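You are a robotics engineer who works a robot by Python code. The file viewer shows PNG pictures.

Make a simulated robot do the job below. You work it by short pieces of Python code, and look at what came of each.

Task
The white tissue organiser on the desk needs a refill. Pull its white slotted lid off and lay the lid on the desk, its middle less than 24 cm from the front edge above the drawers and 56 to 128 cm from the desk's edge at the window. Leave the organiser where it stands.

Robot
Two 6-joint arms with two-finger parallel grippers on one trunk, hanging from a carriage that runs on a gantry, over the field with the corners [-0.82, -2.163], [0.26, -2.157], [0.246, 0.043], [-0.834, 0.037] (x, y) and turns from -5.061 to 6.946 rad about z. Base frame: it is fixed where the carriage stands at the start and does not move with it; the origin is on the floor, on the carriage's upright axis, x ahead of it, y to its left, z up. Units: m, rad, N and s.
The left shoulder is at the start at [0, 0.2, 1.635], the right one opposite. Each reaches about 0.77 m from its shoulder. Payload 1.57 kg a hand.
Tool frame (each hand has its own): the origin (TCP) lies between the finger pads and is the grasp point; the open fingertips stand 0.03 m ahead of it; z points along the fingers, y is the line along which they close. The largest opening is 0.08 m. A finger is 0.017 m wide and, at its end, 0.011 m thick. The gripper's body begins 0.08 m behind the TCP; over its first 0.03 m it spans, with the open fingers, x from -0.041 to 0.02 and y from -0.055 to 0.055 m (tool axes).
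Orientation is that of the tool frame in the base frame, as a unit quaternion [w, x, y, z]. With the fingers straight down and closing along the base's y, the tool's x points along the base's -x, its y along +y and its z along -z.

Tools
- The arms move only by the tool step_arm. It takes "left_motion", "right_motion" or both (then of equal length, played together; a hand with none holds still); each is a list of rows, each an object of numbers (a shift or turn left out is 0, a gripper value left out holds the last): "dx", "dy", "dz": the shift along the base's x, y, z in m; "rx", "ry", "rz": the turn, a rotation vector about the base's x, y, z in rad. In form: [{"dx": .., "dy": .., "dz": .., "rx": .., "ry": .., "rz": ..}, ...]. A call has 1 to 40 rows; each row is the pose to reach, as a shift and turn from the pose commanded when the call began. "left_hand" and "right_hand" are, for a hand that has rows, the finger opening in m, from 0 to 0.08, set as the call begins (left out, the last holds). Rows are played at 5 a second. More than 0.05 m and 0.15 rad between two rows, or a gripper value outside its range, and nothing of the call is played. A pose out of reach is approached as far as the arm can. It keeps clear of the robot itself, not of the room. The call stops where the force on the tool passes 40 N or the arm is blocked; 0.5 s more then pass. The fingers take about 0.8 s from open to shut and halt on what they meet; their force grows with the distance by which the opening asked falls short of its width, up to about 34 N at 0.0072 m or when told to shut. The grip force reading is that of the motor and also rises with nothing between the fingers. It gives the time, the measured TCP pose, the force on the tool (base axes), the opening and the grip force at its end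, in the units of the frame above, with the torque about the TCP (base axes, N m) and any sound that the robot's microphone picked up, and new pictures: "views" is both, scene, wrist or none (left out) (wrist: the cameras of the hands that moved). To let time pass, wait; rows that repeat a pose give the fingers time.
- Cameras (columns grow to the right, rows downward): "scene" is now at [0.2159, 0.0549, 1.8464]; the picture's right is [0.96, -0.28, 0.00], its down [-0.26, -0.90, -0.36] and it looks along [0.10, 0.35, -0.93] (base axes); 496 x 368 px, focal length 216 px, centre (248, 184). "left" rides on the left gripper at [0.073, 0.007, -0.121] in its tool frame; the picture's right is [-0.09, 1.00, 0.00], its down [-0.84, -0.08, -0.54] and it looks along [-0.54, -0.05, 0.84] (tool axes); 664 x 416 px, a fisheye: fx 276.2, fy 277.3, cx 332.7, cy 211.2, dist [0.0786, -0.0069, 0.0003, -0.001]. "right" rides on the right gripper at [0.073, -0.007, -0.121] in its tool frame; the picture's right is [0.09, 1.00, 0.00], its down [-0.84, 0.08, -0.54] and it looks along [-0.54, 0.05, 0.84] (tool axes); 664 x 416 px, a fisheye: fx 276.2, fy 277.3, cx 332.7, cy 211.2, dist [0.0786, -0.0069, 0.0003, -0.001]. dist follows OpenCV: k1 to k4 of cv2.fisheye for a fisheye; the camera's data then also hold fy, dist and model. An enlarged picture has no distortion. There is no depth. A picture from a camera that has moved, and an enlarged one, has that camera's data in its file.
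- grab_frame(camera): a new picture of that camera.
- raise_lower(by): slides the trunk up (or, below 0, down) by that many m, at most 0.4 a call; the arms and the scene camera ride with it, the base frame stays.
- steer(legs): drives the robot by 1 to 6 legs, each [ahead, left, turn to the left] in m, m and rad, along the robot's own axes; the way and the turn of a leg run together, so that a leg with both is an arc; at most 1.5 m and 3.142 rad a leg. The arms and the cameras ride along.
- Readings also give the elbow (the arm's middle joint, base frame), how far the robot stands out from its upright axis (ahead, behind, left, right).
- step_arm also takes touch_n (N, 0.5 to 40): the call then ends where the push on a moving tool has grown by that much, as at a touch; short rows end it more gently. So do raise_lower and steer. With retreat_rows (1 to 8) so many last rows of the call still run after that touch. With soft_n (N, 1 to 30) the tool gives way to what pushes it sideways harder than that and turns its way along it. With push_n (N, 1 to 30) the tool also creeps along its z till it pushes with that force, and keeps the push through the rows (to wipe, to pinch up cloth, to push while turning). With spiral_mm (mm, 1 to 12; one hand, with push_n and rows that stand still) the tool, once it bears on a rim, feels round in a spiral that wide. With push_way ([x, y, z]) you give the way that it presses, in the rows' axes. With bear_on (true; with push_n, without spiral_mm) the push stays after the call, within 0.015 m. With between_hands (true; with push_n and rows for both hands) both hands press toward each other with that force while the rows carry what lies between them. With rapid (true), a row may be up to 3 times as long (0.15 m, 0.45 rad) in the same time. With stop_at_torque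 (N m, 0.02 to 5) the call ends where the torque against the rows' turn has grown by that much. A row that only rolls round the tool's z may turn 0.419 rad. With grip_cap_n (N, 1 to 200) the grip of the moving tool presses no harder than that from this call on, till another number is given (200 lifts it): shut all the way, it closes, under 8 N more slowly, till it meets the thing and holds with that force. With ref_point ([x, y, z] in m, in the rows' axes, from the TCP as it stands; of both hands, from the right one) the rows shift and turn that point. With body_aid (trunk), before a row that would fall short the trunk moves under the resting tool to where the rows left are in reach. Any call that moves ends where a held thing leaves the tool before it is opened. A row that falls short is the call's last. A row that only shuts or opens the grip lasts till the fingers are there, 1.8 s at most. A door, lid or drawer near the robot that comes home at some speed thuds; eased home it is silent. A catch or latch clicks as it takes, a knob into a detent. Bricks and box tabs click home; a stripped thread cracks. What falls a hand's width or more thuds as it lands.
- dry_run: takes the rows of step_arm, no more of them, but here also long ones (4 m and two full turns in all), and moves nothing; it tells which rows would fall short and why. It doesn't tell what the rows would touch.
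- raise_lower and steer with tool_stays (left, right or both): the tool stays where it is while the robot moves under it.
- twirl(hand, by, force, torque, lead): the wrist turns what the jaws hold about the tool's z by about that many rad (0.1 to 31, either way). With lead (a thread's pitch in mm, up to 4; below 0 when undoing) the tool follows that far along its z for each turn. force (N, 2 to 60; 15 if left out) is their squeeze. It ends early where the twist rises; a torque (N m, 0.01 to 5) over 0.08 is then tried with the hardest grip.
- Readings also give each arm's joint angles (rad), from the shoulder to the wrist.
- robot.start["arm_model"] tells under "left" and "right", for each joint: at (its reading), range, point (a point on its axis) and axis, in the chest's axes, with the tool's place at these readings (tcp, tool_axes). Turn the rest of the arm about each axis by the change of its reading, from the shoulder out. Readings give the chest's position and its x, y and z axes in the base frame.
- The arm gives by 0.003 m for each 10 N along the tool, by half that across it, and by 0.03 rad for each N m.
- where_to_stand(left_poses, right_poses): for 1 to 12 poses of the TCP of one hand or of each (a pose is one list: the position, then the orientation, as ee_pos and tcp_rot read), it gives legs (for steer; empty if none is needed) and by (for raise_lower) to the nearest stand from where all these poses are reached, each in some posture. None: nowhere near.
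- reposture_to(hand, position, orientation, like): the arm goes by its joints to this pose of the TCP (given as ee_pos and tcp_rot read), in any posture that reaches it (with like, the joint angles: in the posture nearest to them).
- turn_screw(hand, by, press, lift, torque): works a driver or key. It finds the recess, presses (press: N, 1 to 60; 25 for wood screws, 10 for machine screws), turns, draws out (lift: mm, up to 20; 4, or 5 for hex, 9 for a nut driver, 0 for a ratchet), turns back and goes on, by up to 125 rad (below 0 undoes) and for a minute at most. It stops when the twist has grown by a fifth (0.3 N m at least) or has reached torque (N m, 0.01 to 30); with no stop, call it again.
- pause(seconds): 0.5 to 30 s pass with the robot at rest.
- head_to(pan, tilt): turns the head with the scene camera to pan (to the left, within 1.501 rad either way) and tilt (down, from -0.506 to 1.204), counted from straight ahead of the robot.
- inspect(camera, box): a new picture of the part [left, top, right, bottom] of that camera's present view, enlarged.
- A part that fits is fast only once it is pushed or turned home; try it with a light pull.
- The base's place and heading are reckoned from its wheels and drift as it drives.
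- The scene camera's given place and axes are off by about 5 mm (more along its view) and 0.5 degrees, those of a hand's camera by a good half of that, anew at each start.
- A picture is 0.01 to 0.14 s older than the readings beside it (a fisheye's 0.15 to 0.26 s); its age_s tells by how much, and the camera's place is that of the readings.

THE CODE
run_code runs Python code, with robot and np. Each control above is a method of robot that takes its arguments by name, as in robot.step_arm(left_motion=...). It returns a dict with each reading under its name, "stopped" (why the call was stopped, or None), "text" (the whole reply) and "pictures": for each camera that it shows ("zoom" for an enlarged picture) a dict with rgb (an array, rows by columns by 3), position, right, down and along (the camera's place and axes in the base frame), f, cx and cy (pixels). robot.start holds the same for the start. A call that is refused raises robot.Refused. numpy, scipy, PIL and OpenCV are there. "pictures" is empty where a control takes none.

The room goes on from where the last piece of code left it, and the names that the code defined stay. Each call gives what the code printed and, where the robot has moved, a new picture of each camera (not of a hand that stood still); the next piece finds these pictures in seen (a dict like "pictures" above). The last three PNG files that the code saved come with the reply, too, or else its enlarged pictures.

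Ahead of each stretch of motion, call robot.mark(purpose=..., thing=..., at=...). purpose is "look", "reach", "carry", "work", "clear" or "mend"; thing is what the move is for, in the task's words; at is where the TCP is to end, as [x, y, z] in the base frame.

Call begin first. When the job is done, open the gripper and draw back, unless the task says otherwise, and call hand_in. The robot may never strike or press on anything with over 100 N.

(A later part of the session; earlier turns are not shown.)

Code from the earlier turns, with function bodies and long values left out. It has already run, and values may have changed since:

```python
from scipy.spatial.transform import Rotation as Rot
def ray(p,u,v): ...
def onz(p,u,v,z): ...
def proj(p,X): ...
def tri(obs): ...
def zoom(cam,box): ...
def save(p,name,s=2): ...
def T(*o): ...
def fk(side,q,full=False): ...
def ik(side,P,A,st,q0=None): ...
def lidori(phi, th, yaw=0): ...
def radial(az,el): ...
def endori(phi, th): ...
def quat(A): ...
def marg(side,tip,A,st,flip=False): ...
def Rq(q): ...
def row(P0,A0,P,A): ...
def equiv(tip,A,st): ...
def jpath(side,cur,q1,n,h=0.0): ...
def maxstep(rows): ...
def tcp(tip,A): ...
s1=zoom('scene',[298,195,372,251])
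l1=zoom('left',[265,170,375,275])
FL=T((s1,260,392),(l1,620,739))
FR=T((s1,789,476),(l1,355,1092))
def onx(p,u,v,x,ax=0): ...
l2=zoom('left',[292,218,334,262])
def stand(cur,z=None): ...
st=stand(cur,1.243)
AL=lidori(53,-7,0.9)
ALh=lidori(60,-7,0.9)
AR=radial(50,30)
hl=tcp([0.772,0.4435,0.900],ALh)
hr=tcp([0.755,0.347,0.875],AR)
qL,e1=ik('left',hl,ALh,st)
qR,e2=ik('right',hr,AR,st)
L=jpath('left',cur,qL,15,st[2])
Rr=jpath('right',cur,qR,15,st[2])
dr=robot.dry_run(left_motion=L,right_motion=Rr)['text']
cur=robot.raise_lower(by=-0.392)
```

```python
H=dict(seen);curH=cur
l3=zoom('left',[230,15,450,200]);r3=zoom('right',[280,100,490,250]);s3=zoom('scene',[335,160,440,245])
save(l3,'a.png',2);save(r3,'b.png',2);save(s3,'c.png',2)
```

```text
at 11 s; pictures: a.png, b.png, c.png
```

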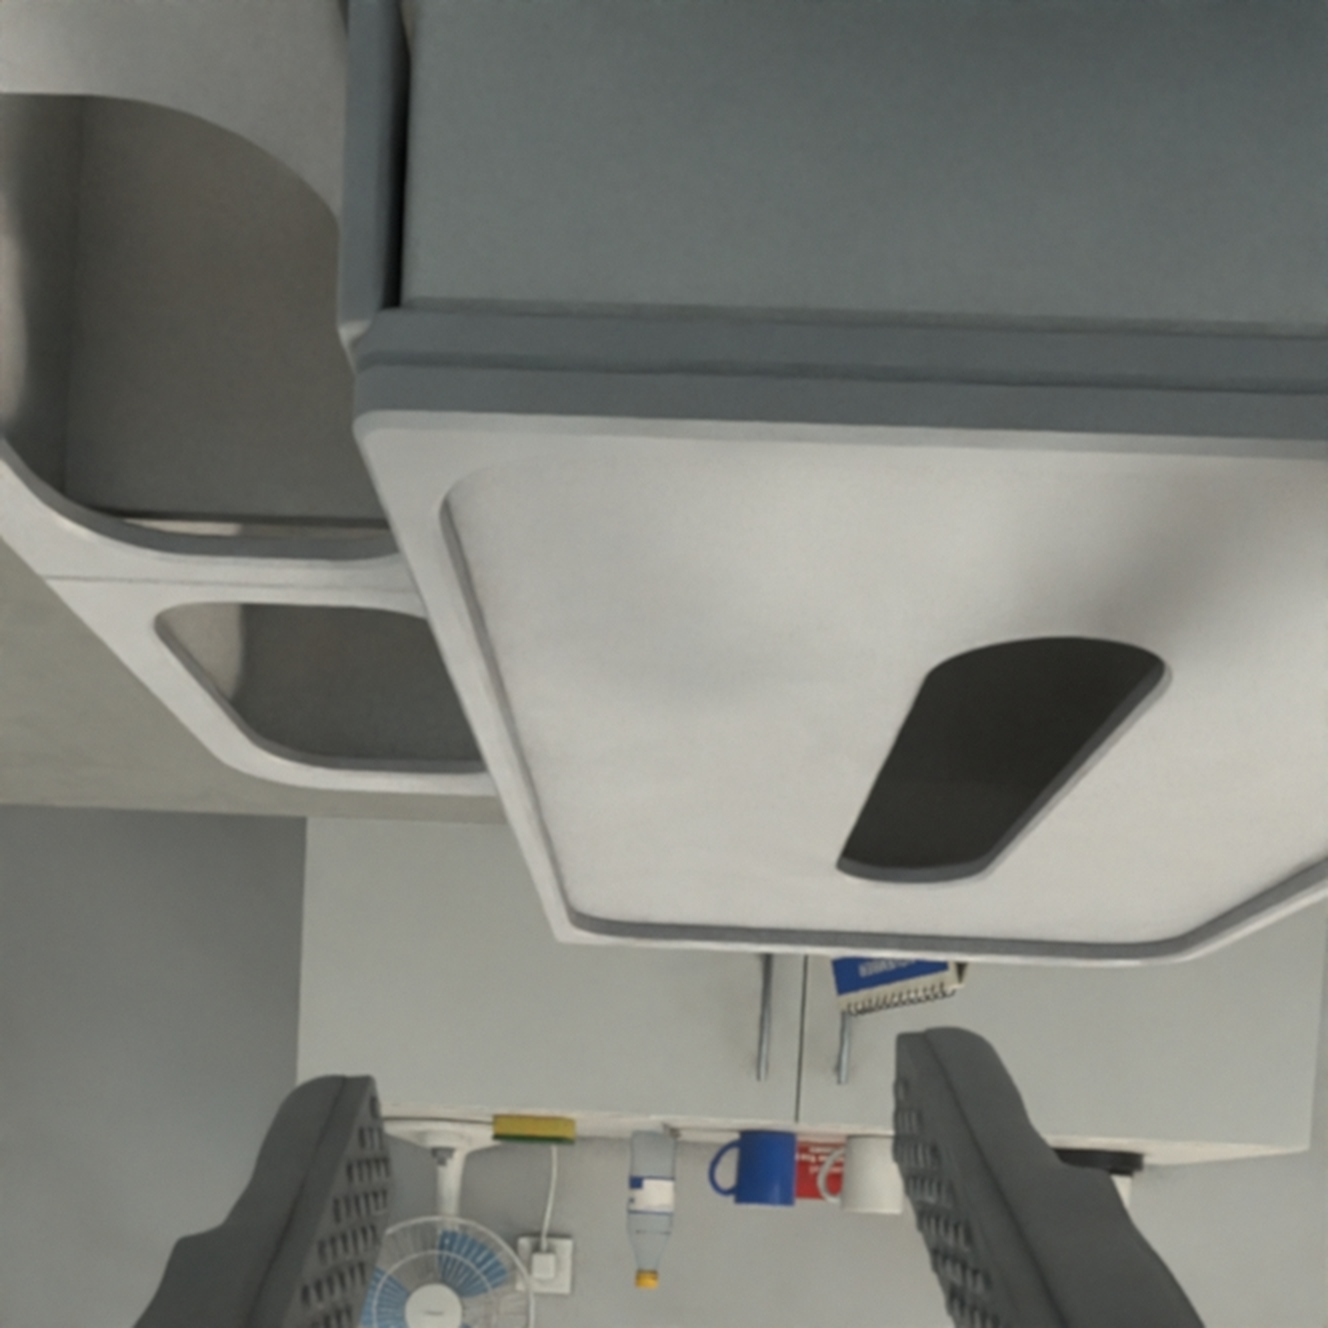

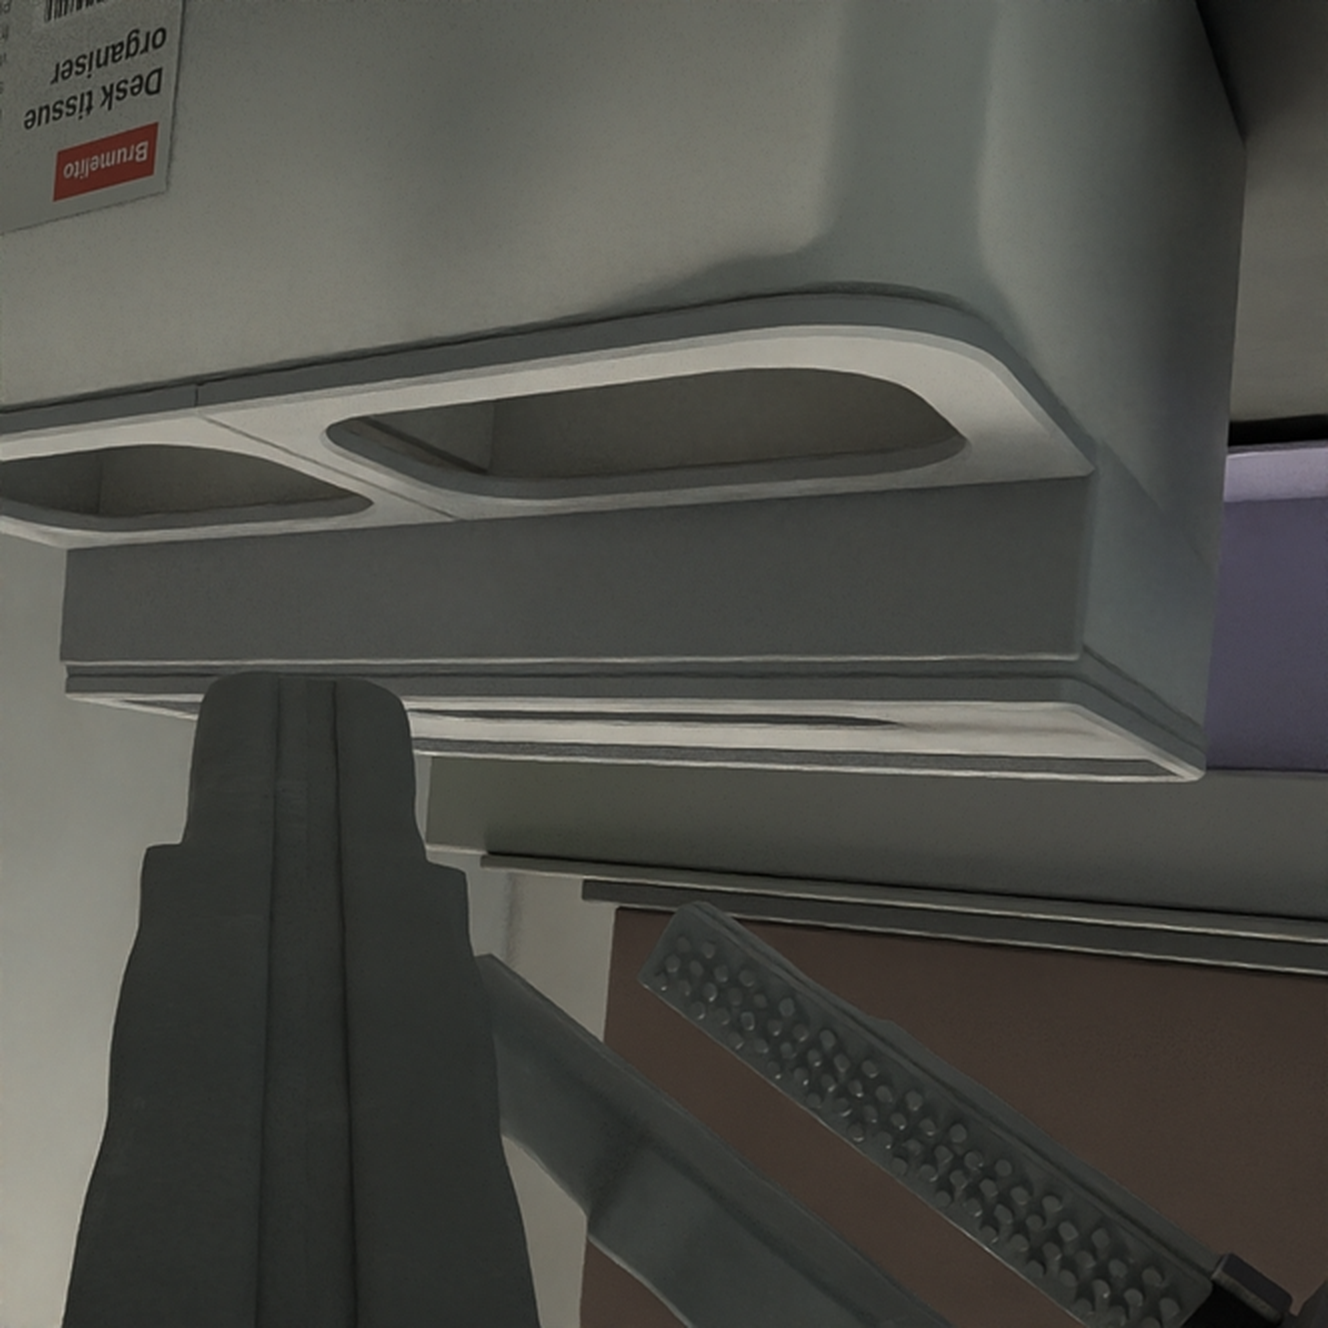

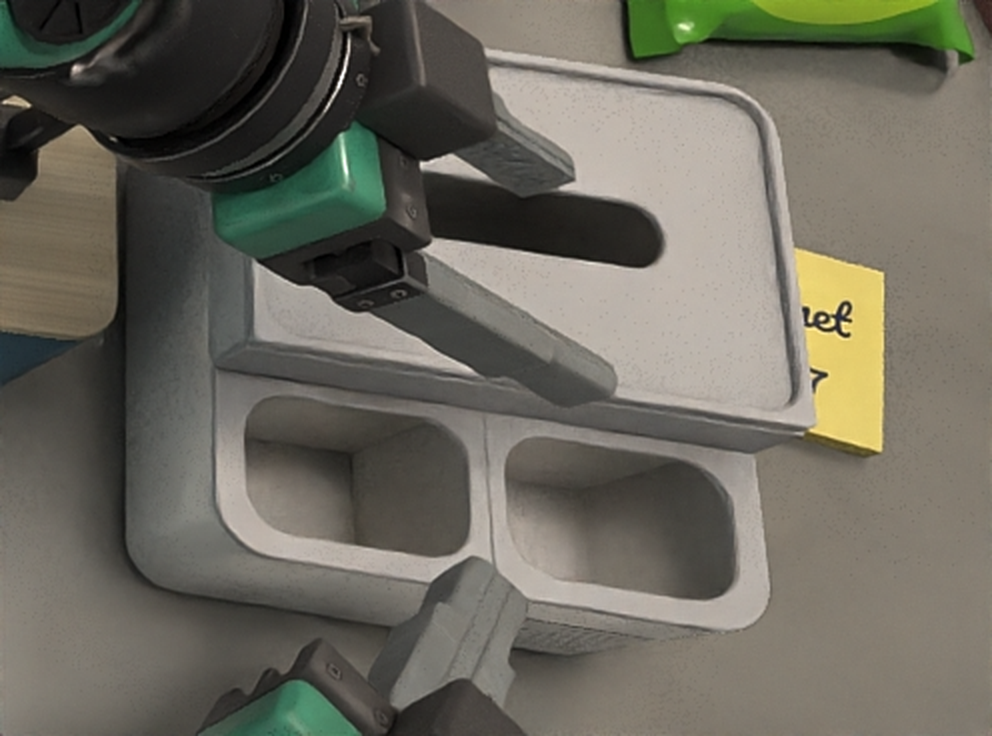

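```python
FL=T((l3,357,412),(r3,1072,701),(s3,250,340));FR=T((l3,556,941),(r3,65,694),(s3,816,428));print('FL',FL,'\nFR',FR)
print('LR only',T((l3,357,412),(r3,1072,701)),T((l3,556,941),(r3,65,694)))
print('div',T((l3,47,578),(r3,197,405),(s3,494,600)),T((l3,47,578),(r3,197,405)))
print('inner corner',T((l3,899,1034),(r3,682,910),(s3,526,197)),T((l3,899,1034),(r3,682,910)))
print('outer corner',T((l3,371,1076),(r3,490,954)))
P=np.array(cur['left_ee_pos']);A=Rq(cur['left_tcp_rot'])
for s in(1,-1):
    c=P+A@[0.0085,s*0.031,0.03];print('model',c,2*proj(l3,c),2*proj(r3,c),2*proj(s3,c))
P=np.array(cur['right_ee_pos']);A=Rq(cur['right_tcp_rot']);c=P+A@[0.0085,0,0.03];print('R tip',c,2*proj(r3,c),2*proj(s3,c))
zt=(FL[0][2]+FR[0][2])/2
print('slot',[onz(l3,u/2,v/2,zt-0.004) for u,v in[(925,680),(838,862),(1160,685),(990,866),(1060,636),(910,882)]])
print('front',[onz(l3,u/2,v/2,zt) for u,v in[(357,435),(428,618),(556,938)]])
lab=zoom('right',[250,35,325,110]);save(lab['rgb'][::-1,::-1].copy(),'a.png',1)
```

```text
FL (array([0.696 , 0.4233, 0.8624]), [0.003149084722268265, 0.0018761053790454355, 0.0037671776930139336]) 
FR (array([0.875 , 0.4237, 0.863 ]), [0.003245903531341595, 0.002559421078412338, 0.0035687577904787854])
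LR only (array([0.6965, 0.4265, 0.8632]), [0.0007773576528306535, 0.0007773576528308596]) (array([0.8769, 0.4264, 0.8634]), [0.00197429625146684, 0.0019742962514665507])
div (array([0.7882, 0.3593, 0.8333]), [0.004121875807084325, 0.0028458567492595354, 0.0056027702687534405]) (array([0.7898, 0.3633, 0.834 ]), [0.0010024318167569173, 0.0010024318167569312])
inner corner (array([0.7669, 0.4736, 0.8939]), [0.003168207755550973, 0.0025354865879510104, 0.0027915856977843087]) (array([0.7673, 0.476 , 0.8943]), [0.0022871158841716098, 0.0022871158841717442])
outer corner (array([0.7692, 0.4133, 0.9016]), [0.002265312374057652, 0.002265312374057583])
model [0.7651 0.4731 0.8909] [ 874.6746 1020.9834] [691.776  879.4512] [512.4526 192.6197]
model [0.766  0.4116 0.8987] [ 348.7316 1067.1228] [507.1632 921.58  ] [543.7483 366.6283]
R tip [0.7532 0.3457 0.8678] [323.3489 639.5466] [454.2799 589.0587]
slot [array([0.7475, 0.4736, 0.8587]), array([0.8197, 0.4743, 0.8587]), array([0.7467, 0.4972, 0.8587]), array([0.8187, 0.4974, 0.8587]), array([0.7359, 0.484 , 0.8587]), array([0.8304, 0.4874, 0.8587])]
front [array([0.6985, 0.4259, 0.8627]), array([0.7271, 0.4261, 0.8627]), array([0.8671, 0.4273, 0.8627])]
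at 11 s; pictures: a.png
```

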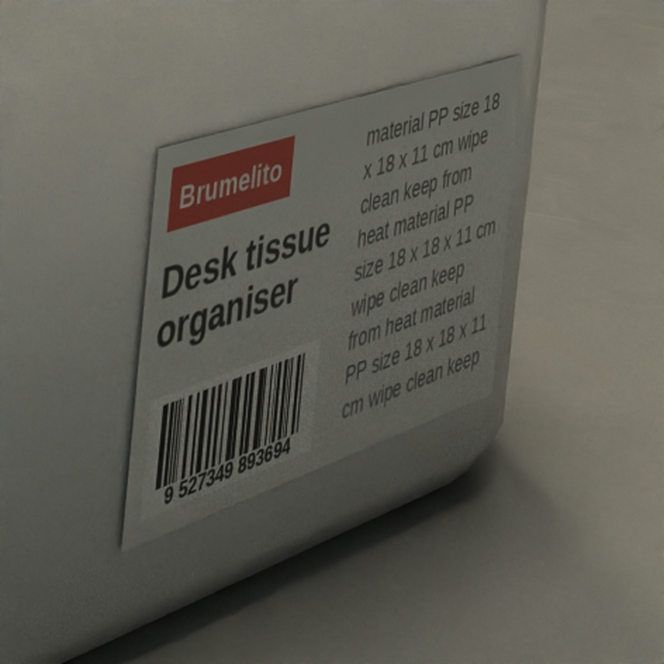

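```python
from scipy.spatial.transform import Slerp
def pose(side): return np.array(cur[side+'_ee_pos']),Rq(cur[side+'_tcp_rot'])
CO=np.array([0.0085,0,0.03]) # lower edge of the fingertips, tool frame
def sm(s): s=np.clip(s,0,1);return 3*s*s-2*s**3
def cpath(side,c1,A1,n,lead=0.65):
    P0,A0=pose(side);c0=P0+A0@CO;sl=Slerp([0,1],Rot.from_matrix([A0,A1]));rows=[]
    for i in range(1,n+1):
        s=i/n;a=sm(s/lead);c=c0+(np.array(c1)-c0)*[a,a,sm(s)];A=sl(a).as_matrix()
        rows.append(row(P0,A0,c-A@CO,A))
    return rows
AL=lidori(53,-7.5,0.4)
cL=np.array([0.767,0.4476,0.8604-0.005-0.0031+0.002]);cR=np.array([0.766,0.365,0.837])
L=cpath('left',cL,AL,9);Rr=cpath('right',cR,AR,9)
dr=robot.dry_run(left_motion=L,right_motion=Rr)['text'];print(dr)
if 'every row' in dr:
    robot.mark(purpose='reach',thing='white slotted lid and tissue organiser',at=(cL-AL@CO).tolist())
    cur=robot.step_arm(left_motion=L,right_motion=Rr,touch_n=4);print(cur['text'])
    for s in('left','right'): P,A=pose(s);print(P+A@CO)
    l4=zoom('left',[250,110,430,250]);r4=zoom('right',[290,140,450,270])
    save(l4,'a.png',2);save(r4,'b.png',2)
```

```text
every row is in reach
t: 13.6
left_ee_pos: [0.7494, 0.4517, 0.877]
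left_tcp_rot: [0.446, -0.03, 0.893, -0.057]
left_ft_force: [-0.4, 0.6, 0.9]
left_moment: [0.02, -0.02, 0.02]
left_gripper_width: 0.062
left_gripper_force: 0.0
left_joint angles: [0.086, 0.859, 0.0, 0.607, 0.733, -0.782, -0.817]
left_elbow: [0.3696, 0.3489, 1.0697]
right_ee_pos: [0.7526, 0.347, 0.8587]
right_tcp_rot: [0.454, -0.364, 0.785, 0.213]
right_ft_force: [-0.5, -0.3, -0.2]
right_moment: [-0.01, 0.0, 0.01]
right_gripper_width: 0.0
right_gripper_force: 23.2
right_joint angles: [-0.394, 0.688, 0.0, 0.773, 0.059, -0.412, -0.065]
right_elbow: [0.4735, 0.0234, 1.0295]
left joints allow a turn about the tool's z of: [2.094, -3.84]
right joints allow a turn about the tool's z of: [2.967, -2.967]
trunk travel left (down, up): [-0.242, 0.394]
robot x, y, heading: [0.2437, 0.0426, 0.45]
stands out: [0.678, 0.094, 0.299, 0.282]
chest position: [0.2412, 0.0409, 1.2416]
chest axes: [[0.8996, 0.4366, 0.0], [-0.4366, 0.8996, 0.0], [0.0, 0.0, 1.0]]
head pan, tilt: [1.29, 1.201]
[0.7683 0.4486 0.8524]
[0.7666 0.3637 0.8364]
at 14 s; pictures: scene, right, left, a.png, b.png
```

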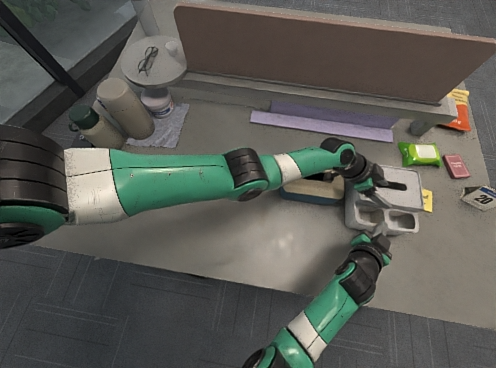

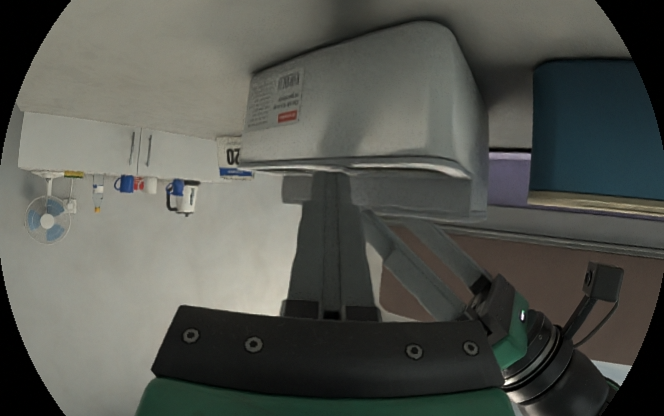

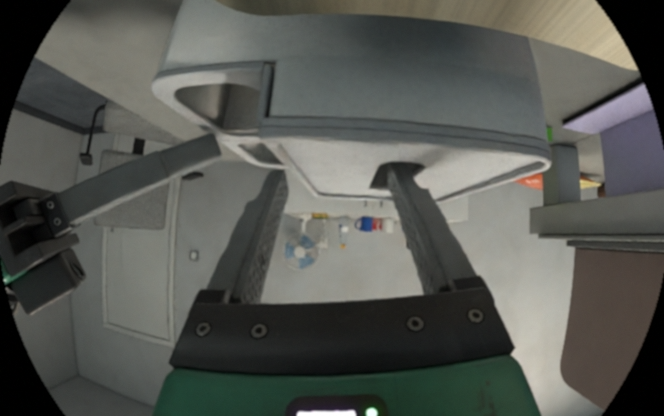

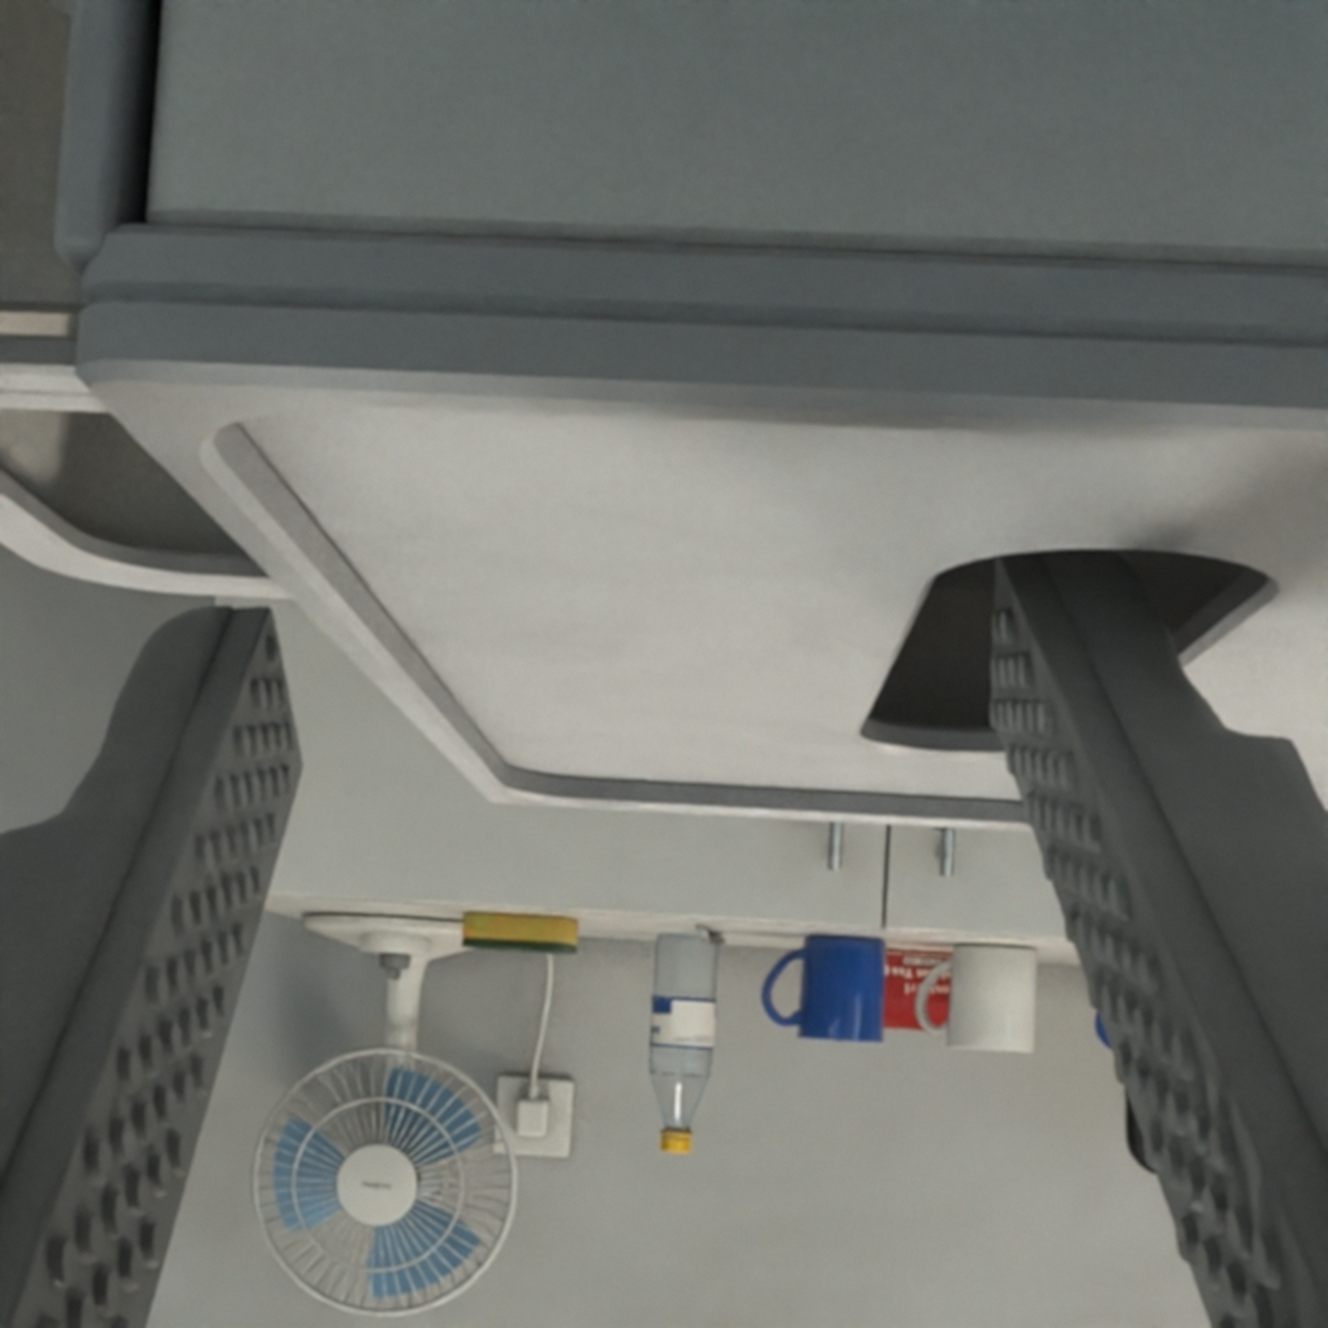

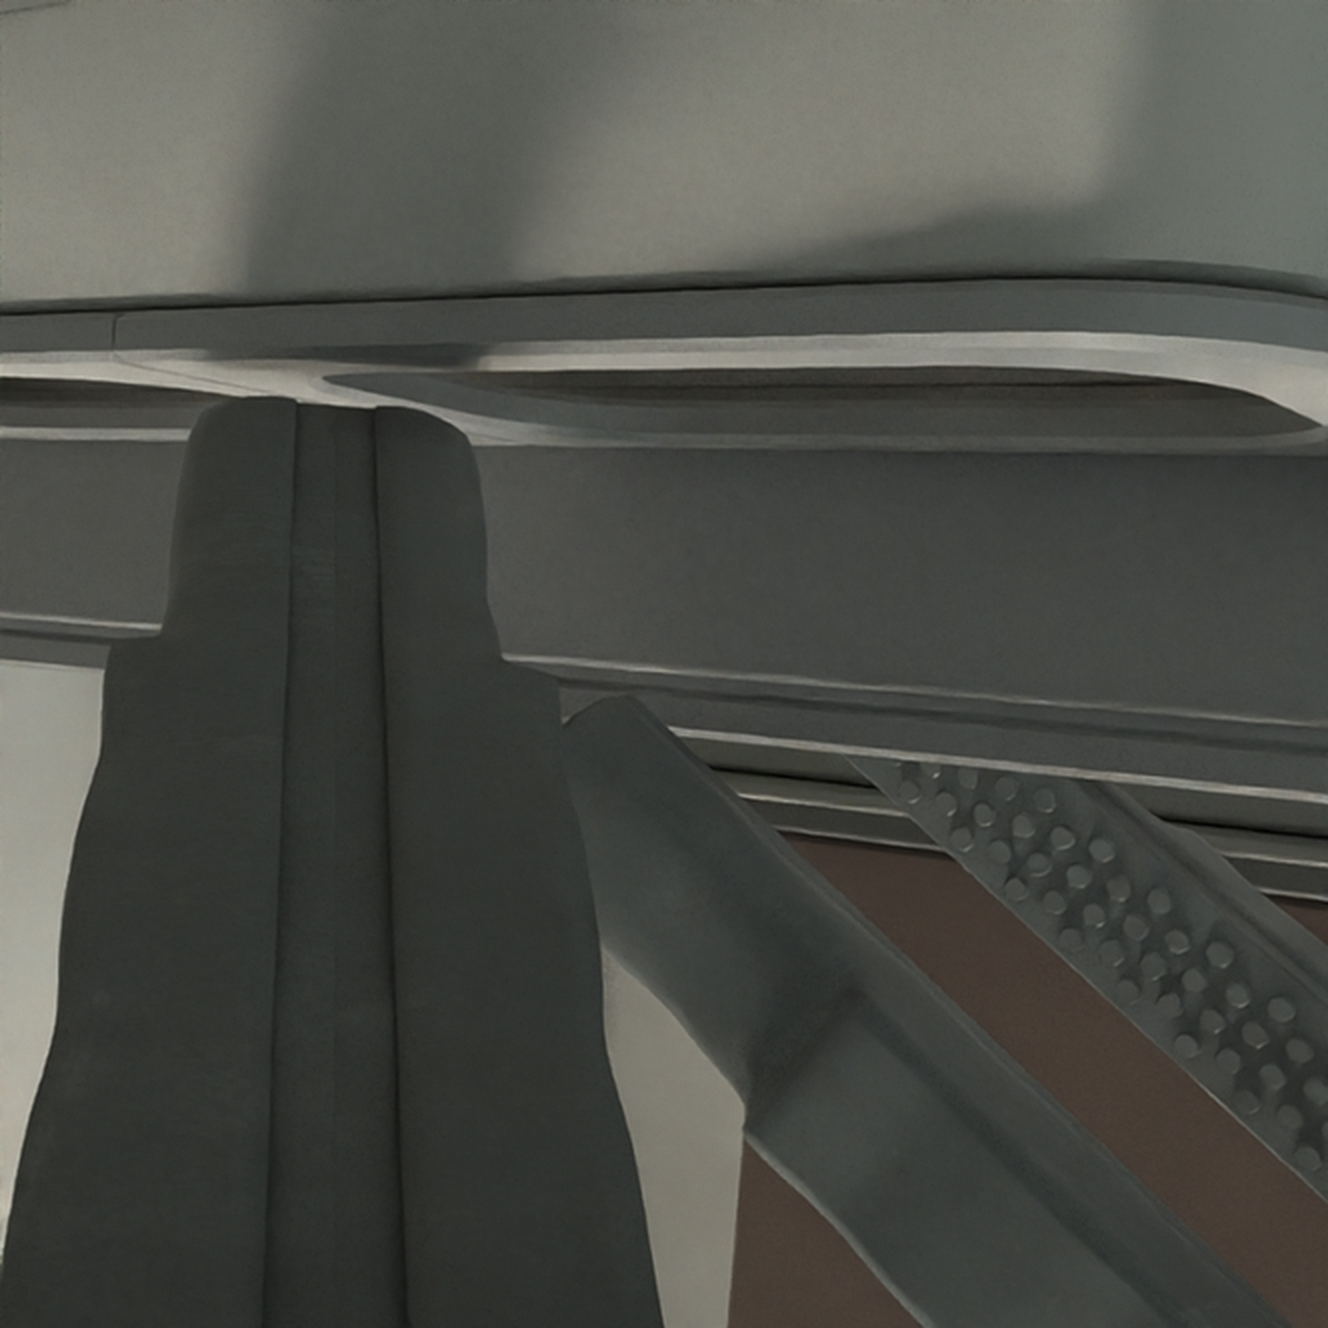

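```python
P,A=pose('right')
robot.mark(purpose='work',thing='white tissue organiser (hold it down)',at=(P+[0,0.001,-0.005]).tolist())
cur=robot.step_arm(right_motion=[{'dy':0.001,'dz':-0.002},{'dy':0.001,'dz':-0.003},{'dy':0.001,'dz':-0.003}],push_n=9,push_way=[0,0,-1],bear_on=True);print(cur['text'])
if cur['right_ft_force'][2]>4:
    P,A=pose('left')
    robot.mark(purpose='reach',thing='white slotted lid',at=(P+[0,-0.0014,-0.001]).tolist())
    cur=robot.step_arm(left_motion=[{'dy':-0.0014,'dz':-0.001}]*3,left_hand=0.0,grip_cap_n=22);print(cur['text'])
    l4=zoom('left',[250,110,430,250]);r4=zoom('right',[300,150,420,250])
    save(l4,'a.png',2);save(r4,'b.png',2)
```

```text
t: 14.6
left_ee_pos: [0.7503, 0.451, 0.8785]
left_tcp_rot: [0.447, -0.031, 0.892, -0.056]
left_ft_force: [-0.1, 0.4, -0.1]
left_moment: [0.03, -0.02, -0.01]
left_gripper_width: 0.062
left_gripper_force: 0.0
left_joint angles: [0.086, 0.853, 0.0, 0.618, 0.73, -0.787, -0.812]
left_elbow: [0.3687, 0.3475, 1.0653]
right_ee_pos: [0.7549, 0.3496, 0.857]
right_tcp_rot: [0.463, -0.363, 0.779, 0.217]
right_ft_force: [1.1, 0.0, 12.8]
right_still pressing with: 9
right_moment: [0.21, -0.17, 0.01]
right_gripper_width: 0.0
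right_gripper_force: 23.0
right_joint angles: [-0.396, 0.707, 0.0, 0.702, 0.07, -0.339, -0.075]
right_elbow: [0.4764, 0.0264, 1.036]
right joints allow a turn about the tool's z of: [2.967, -2.967]
trunk travel left (down, up): [-0.242, 0.394]
robot x, y, heading: [0.2437, 0.0426, 0.45]
stands out: [0.678, 0.094, 0.299, 0.282]
chest position: [0.244, 0.0405, 1.2429]
chest axes: [[0.8996, 0.4366, 0.0009], [-0.4366, 0.8996, 0.0001], [-0.0008, -0.0005, 1.0]]
head pan, tilt: [1.29, 1.201]
t: 16.3
left_ee_pos: [0.7494, 0.4485, 0.8774]
left_tcp_rot: [0.448, -0.031, 0.892, -0.056]
left_ft_force: [2.6, 0.4, 0.4]
left_mean force: [1.14, -0.23, 0.05]
left_moment: [-0.02, 0.01, 0.08]
left_gripper_width: 0.0487
left_gripper_force: 19.5
left_joint angles: [0.082, 0.845, 0.0, 0.632, 0.724, -0.785, -0.803]
left_elbow: [0.3698, 0.3477, 1.0665]
right_ee_pos: [0.7547, 0.3491, 0.8572]
right_tcp_rot: [0.46, -0.364, 0.78, 0.217]
right_ft_force: [0.1, -0.1, 10.2]
right_mean force: [0.14, 0.39, 10.34]
right_still pressing with: 9
right_moment: [0.16, -0.13, 0.01]
right_gripper_width: 0.0
right_gripper_force: 23.8
right_joint angles: [-0.396, 0.705, 0.0, 0.71, 0.068, -0.351, -0.073]
right_elbow: [0.4769, 0.0284, 1.0322]
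left joints allow a turn about the tool's z of: [2.094, -3.665]
trunk travel left (down, up): [-0.242, 0.394]
robot x, y, heading: [0.2437, 0.0426, 0.45]
stands out: [0.675, 0.094, 0.297, 0.282]
chest position: [0.244, 0.0403, 1.2428]
chest axes: [[0.8997, 0.4366, 0.0008], [-0.4366, 0.8997, -0.0001], [-0.0008, -0.0003, 1.0]]
head pan, tilt: [1.29, 1.201]
at 16 s; pictures: scene, left, a.png, b.png
```

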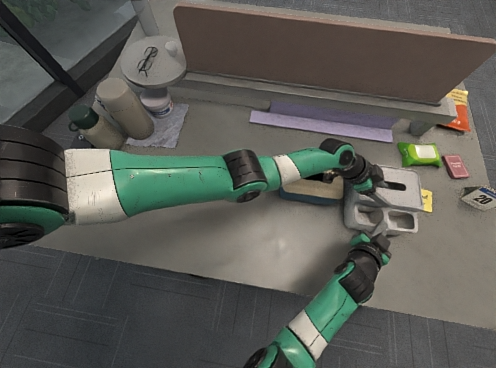

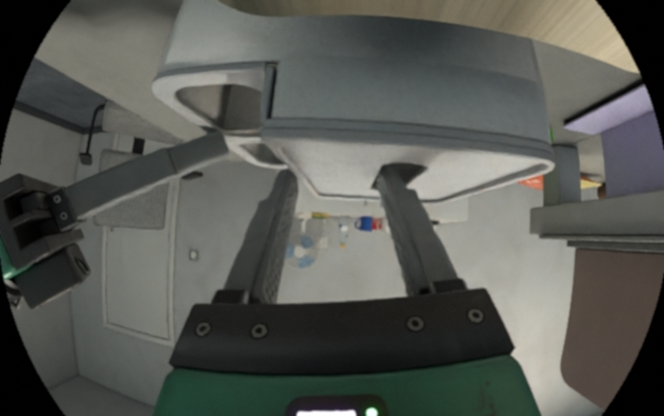

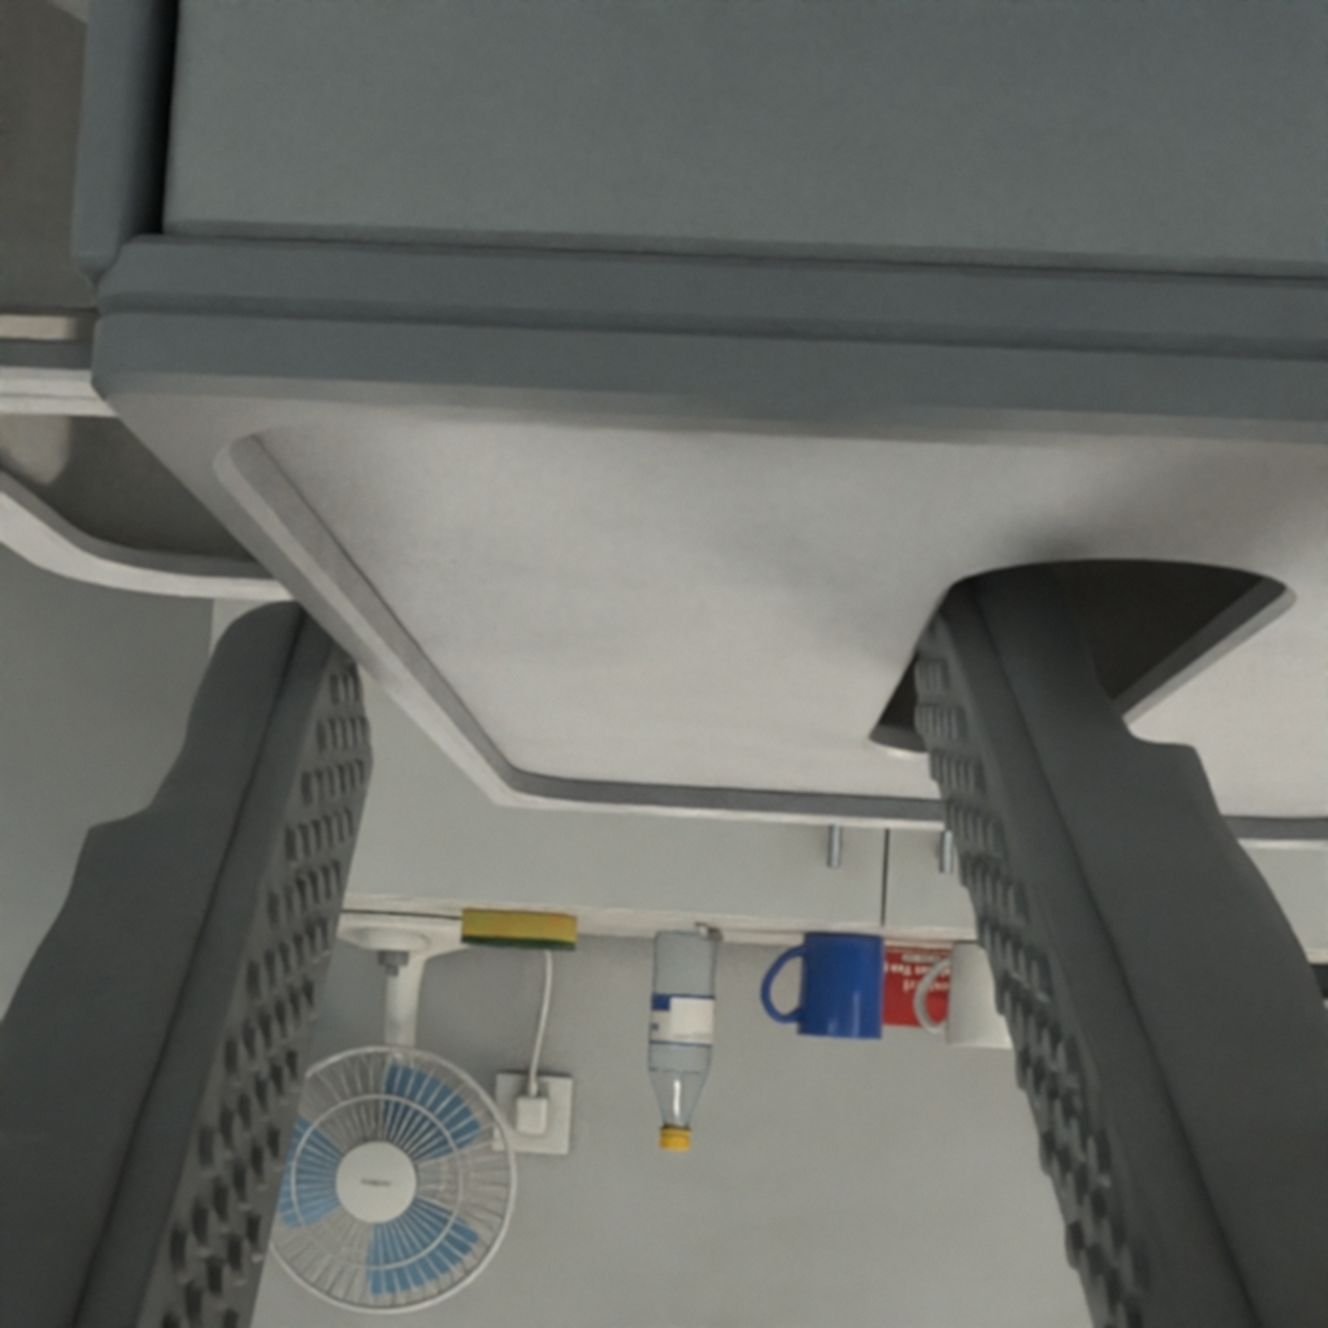

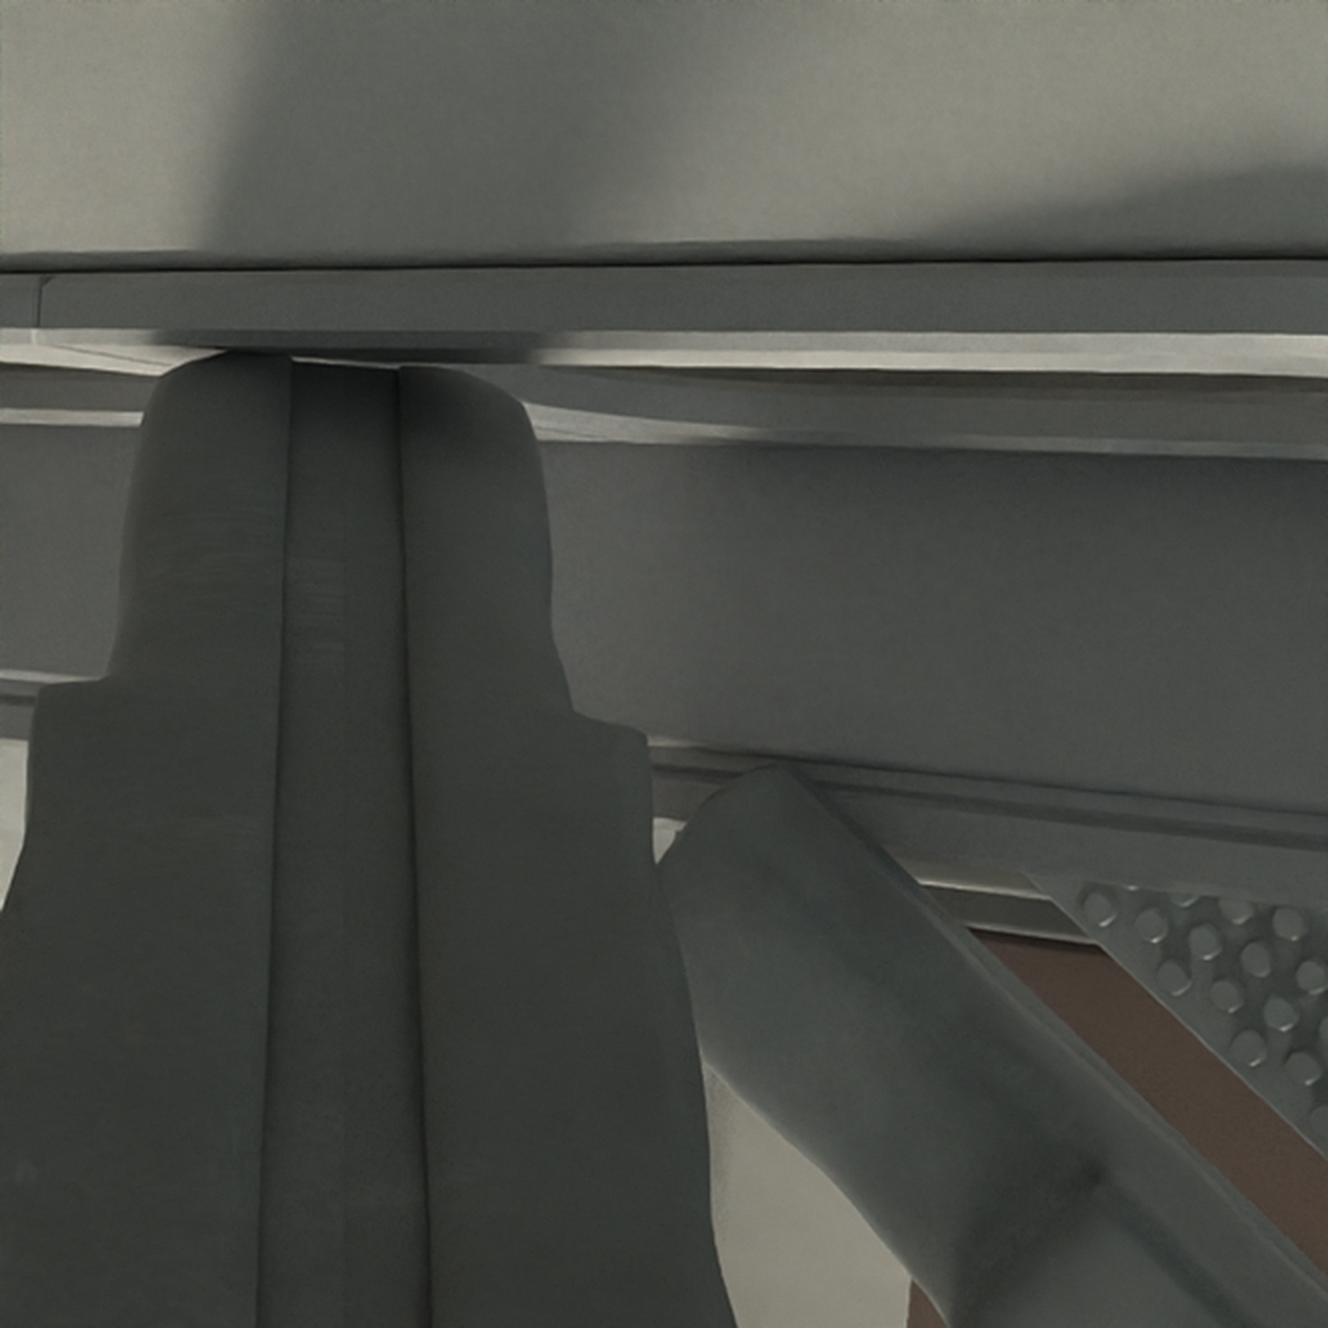

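```python
Pg,Ag=pose('left');G=dict(seen);lg=l4
L=[{'dz':z} for z in (0.002,0.004,0.007,0.010,0.014,0.018,0.022)]
dr=robot.dry_run(left_motion=L)['text'];print(dr)
if 'every row' in dr:
    robot.mark(purpose='work',thing='white slotted lid (pull off)',at=(Pg+[0,0,0.022]).tolist())
    cur=robot.step_arm(left_motion=L,touch_n=16);print(cur['text'])
    r5=zoom('right',[260,120,510,280]);save(r5,'a.png',2)
```

```text
every row is in reach
t: 19.3
left_ee_pos: [0.7494, 0.4538, 0.903]
left_tcp_rot: [0.45, -0.035, 0.891, -0.048]
left_ft_force: [-0.4, 6.2, 3.7]
left_moment: [0.06, -0.05, 0.11]
left_gripper_width: 0.0095
left_gripper_force: 7.5
left_joint angles: [0.086, 0.813, 0.0, 0.801, 0.637, -0.878, -0.682]
left_elbow: [0.3668, 0.3433, 1.0578]
right_ee_pos: [0.7515, 0.347, 0.8541]
right_tcp_rot: [0.459, -0.363, 0.783, 0.213]
right_ft_force: [-3.3, -7.3, 10.7]
right_still pressing with: 9
right_moment: [-0.03, -0.11, -0.08]
right_gripper_width: 0.0
right_gripper_force: 23.6
right_joint angles: [-0.396, 0.696, 0.0, 0.728, 0.051, -0.365, -0.056]
right_elbow: [0.4741, 0.0235, 1.0291]
left joints allow a turn about the tool's z of: [2.269, -3.665]
trunk travel left (down, up): [-0.242, 0.394]
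robot x, y, heading: [0.2437, 0.0426, 0.45]
stands out: [0.668, 0.094, 0.297, 0.282]
chest position: [0.2436, 0.0404, 1.2429]
chest axes: [[0.8996, 0.4366, 0.0006], [-0.4366, 0.8996, 0.0002], [-0.0005, -0.0005, 1.0]]
head pan, tilt: [1.29, 1.201]
stopped in row 7 (left hand): the held thing left the tool; the commanded pose is now the measured one
at 20 s; pictures: scene, left, a.png
```

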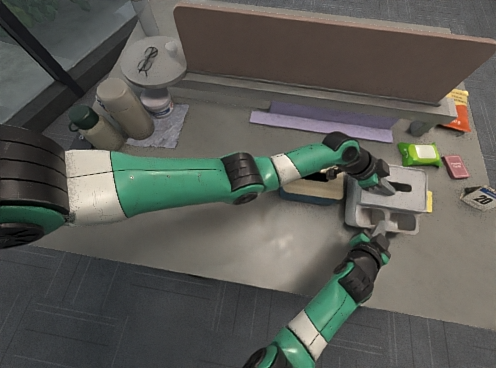

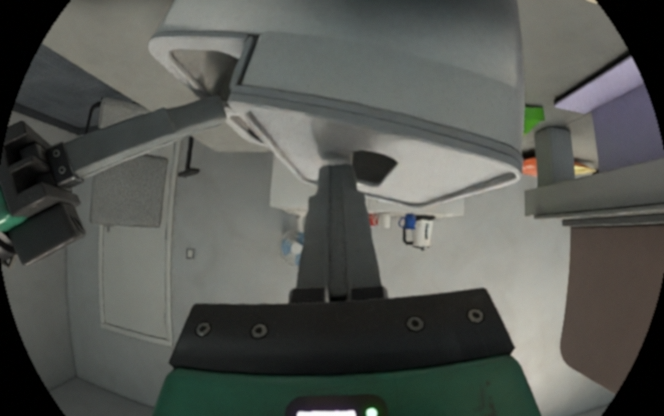

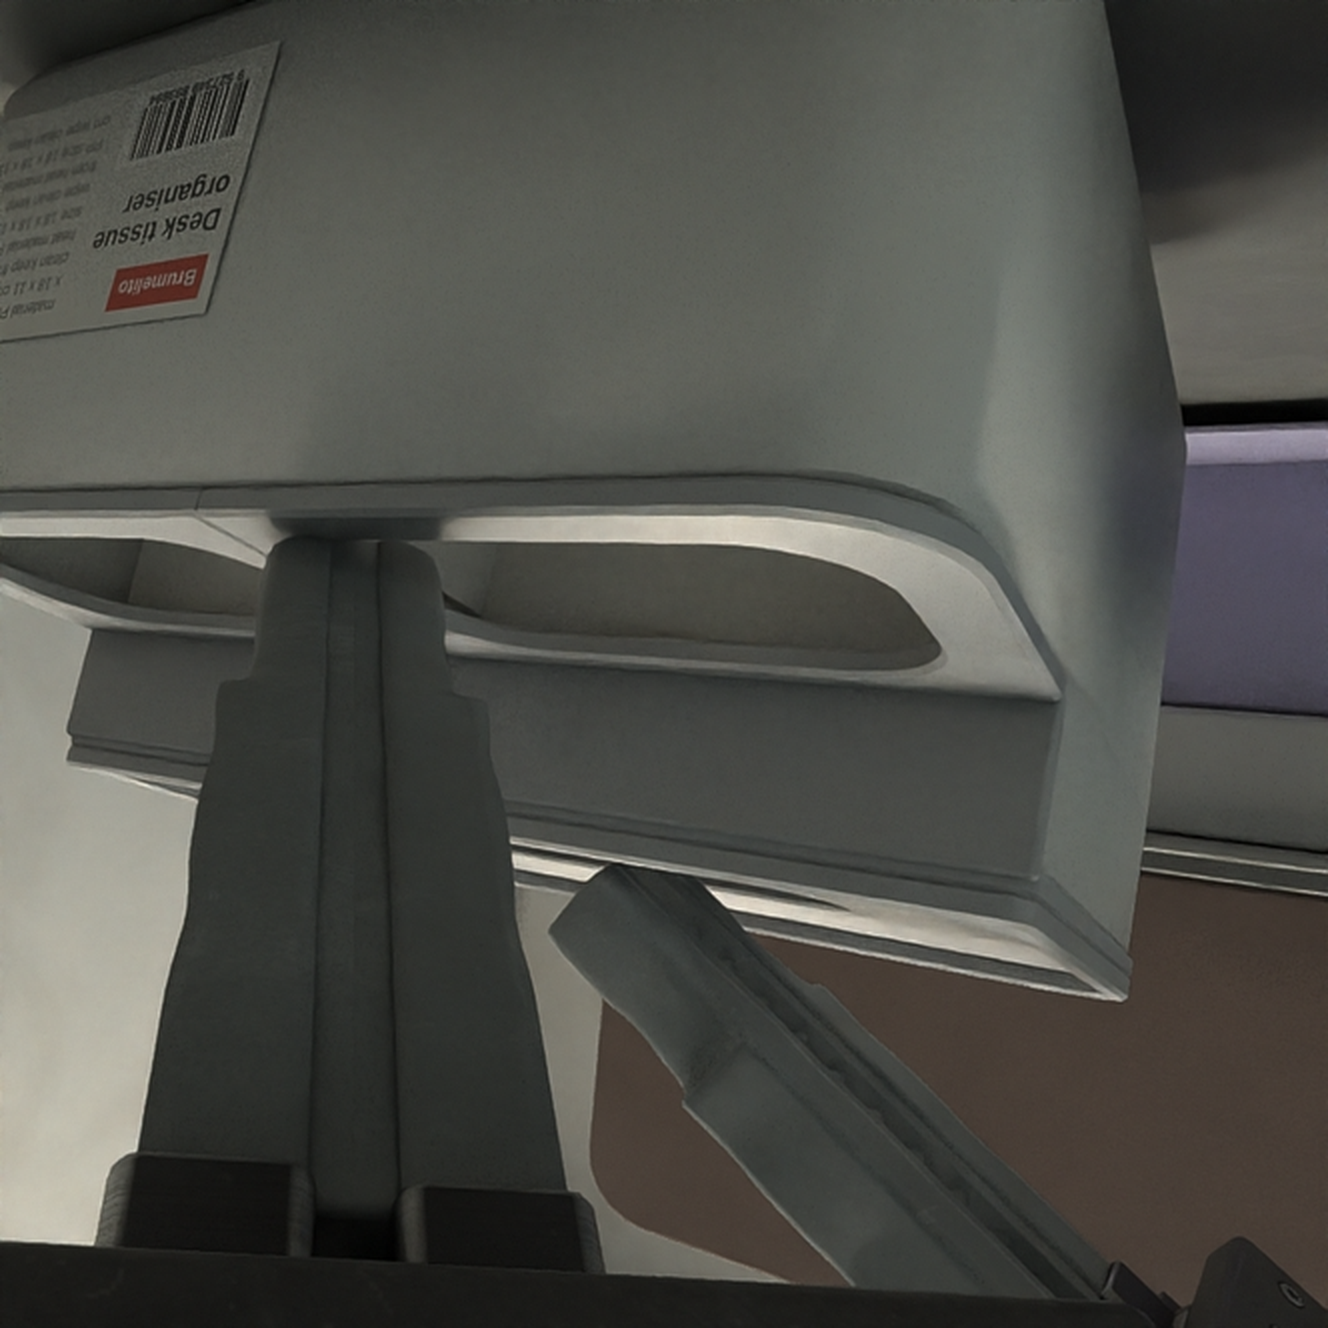

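```python
l6=zoom('left',[220,70,450,230]);s6=zoom('scene',[335,155,445,245]);r6=robot.grab_frame(camera='right');print(r6['text']);R6=r6['pictures']['right']
save(l6,'a.png',2);save(s6,'b.png',2);save(R6,'c.png',2)
```

```text
taken
at 20 s; pictures: a.png, b.png, c.png
```

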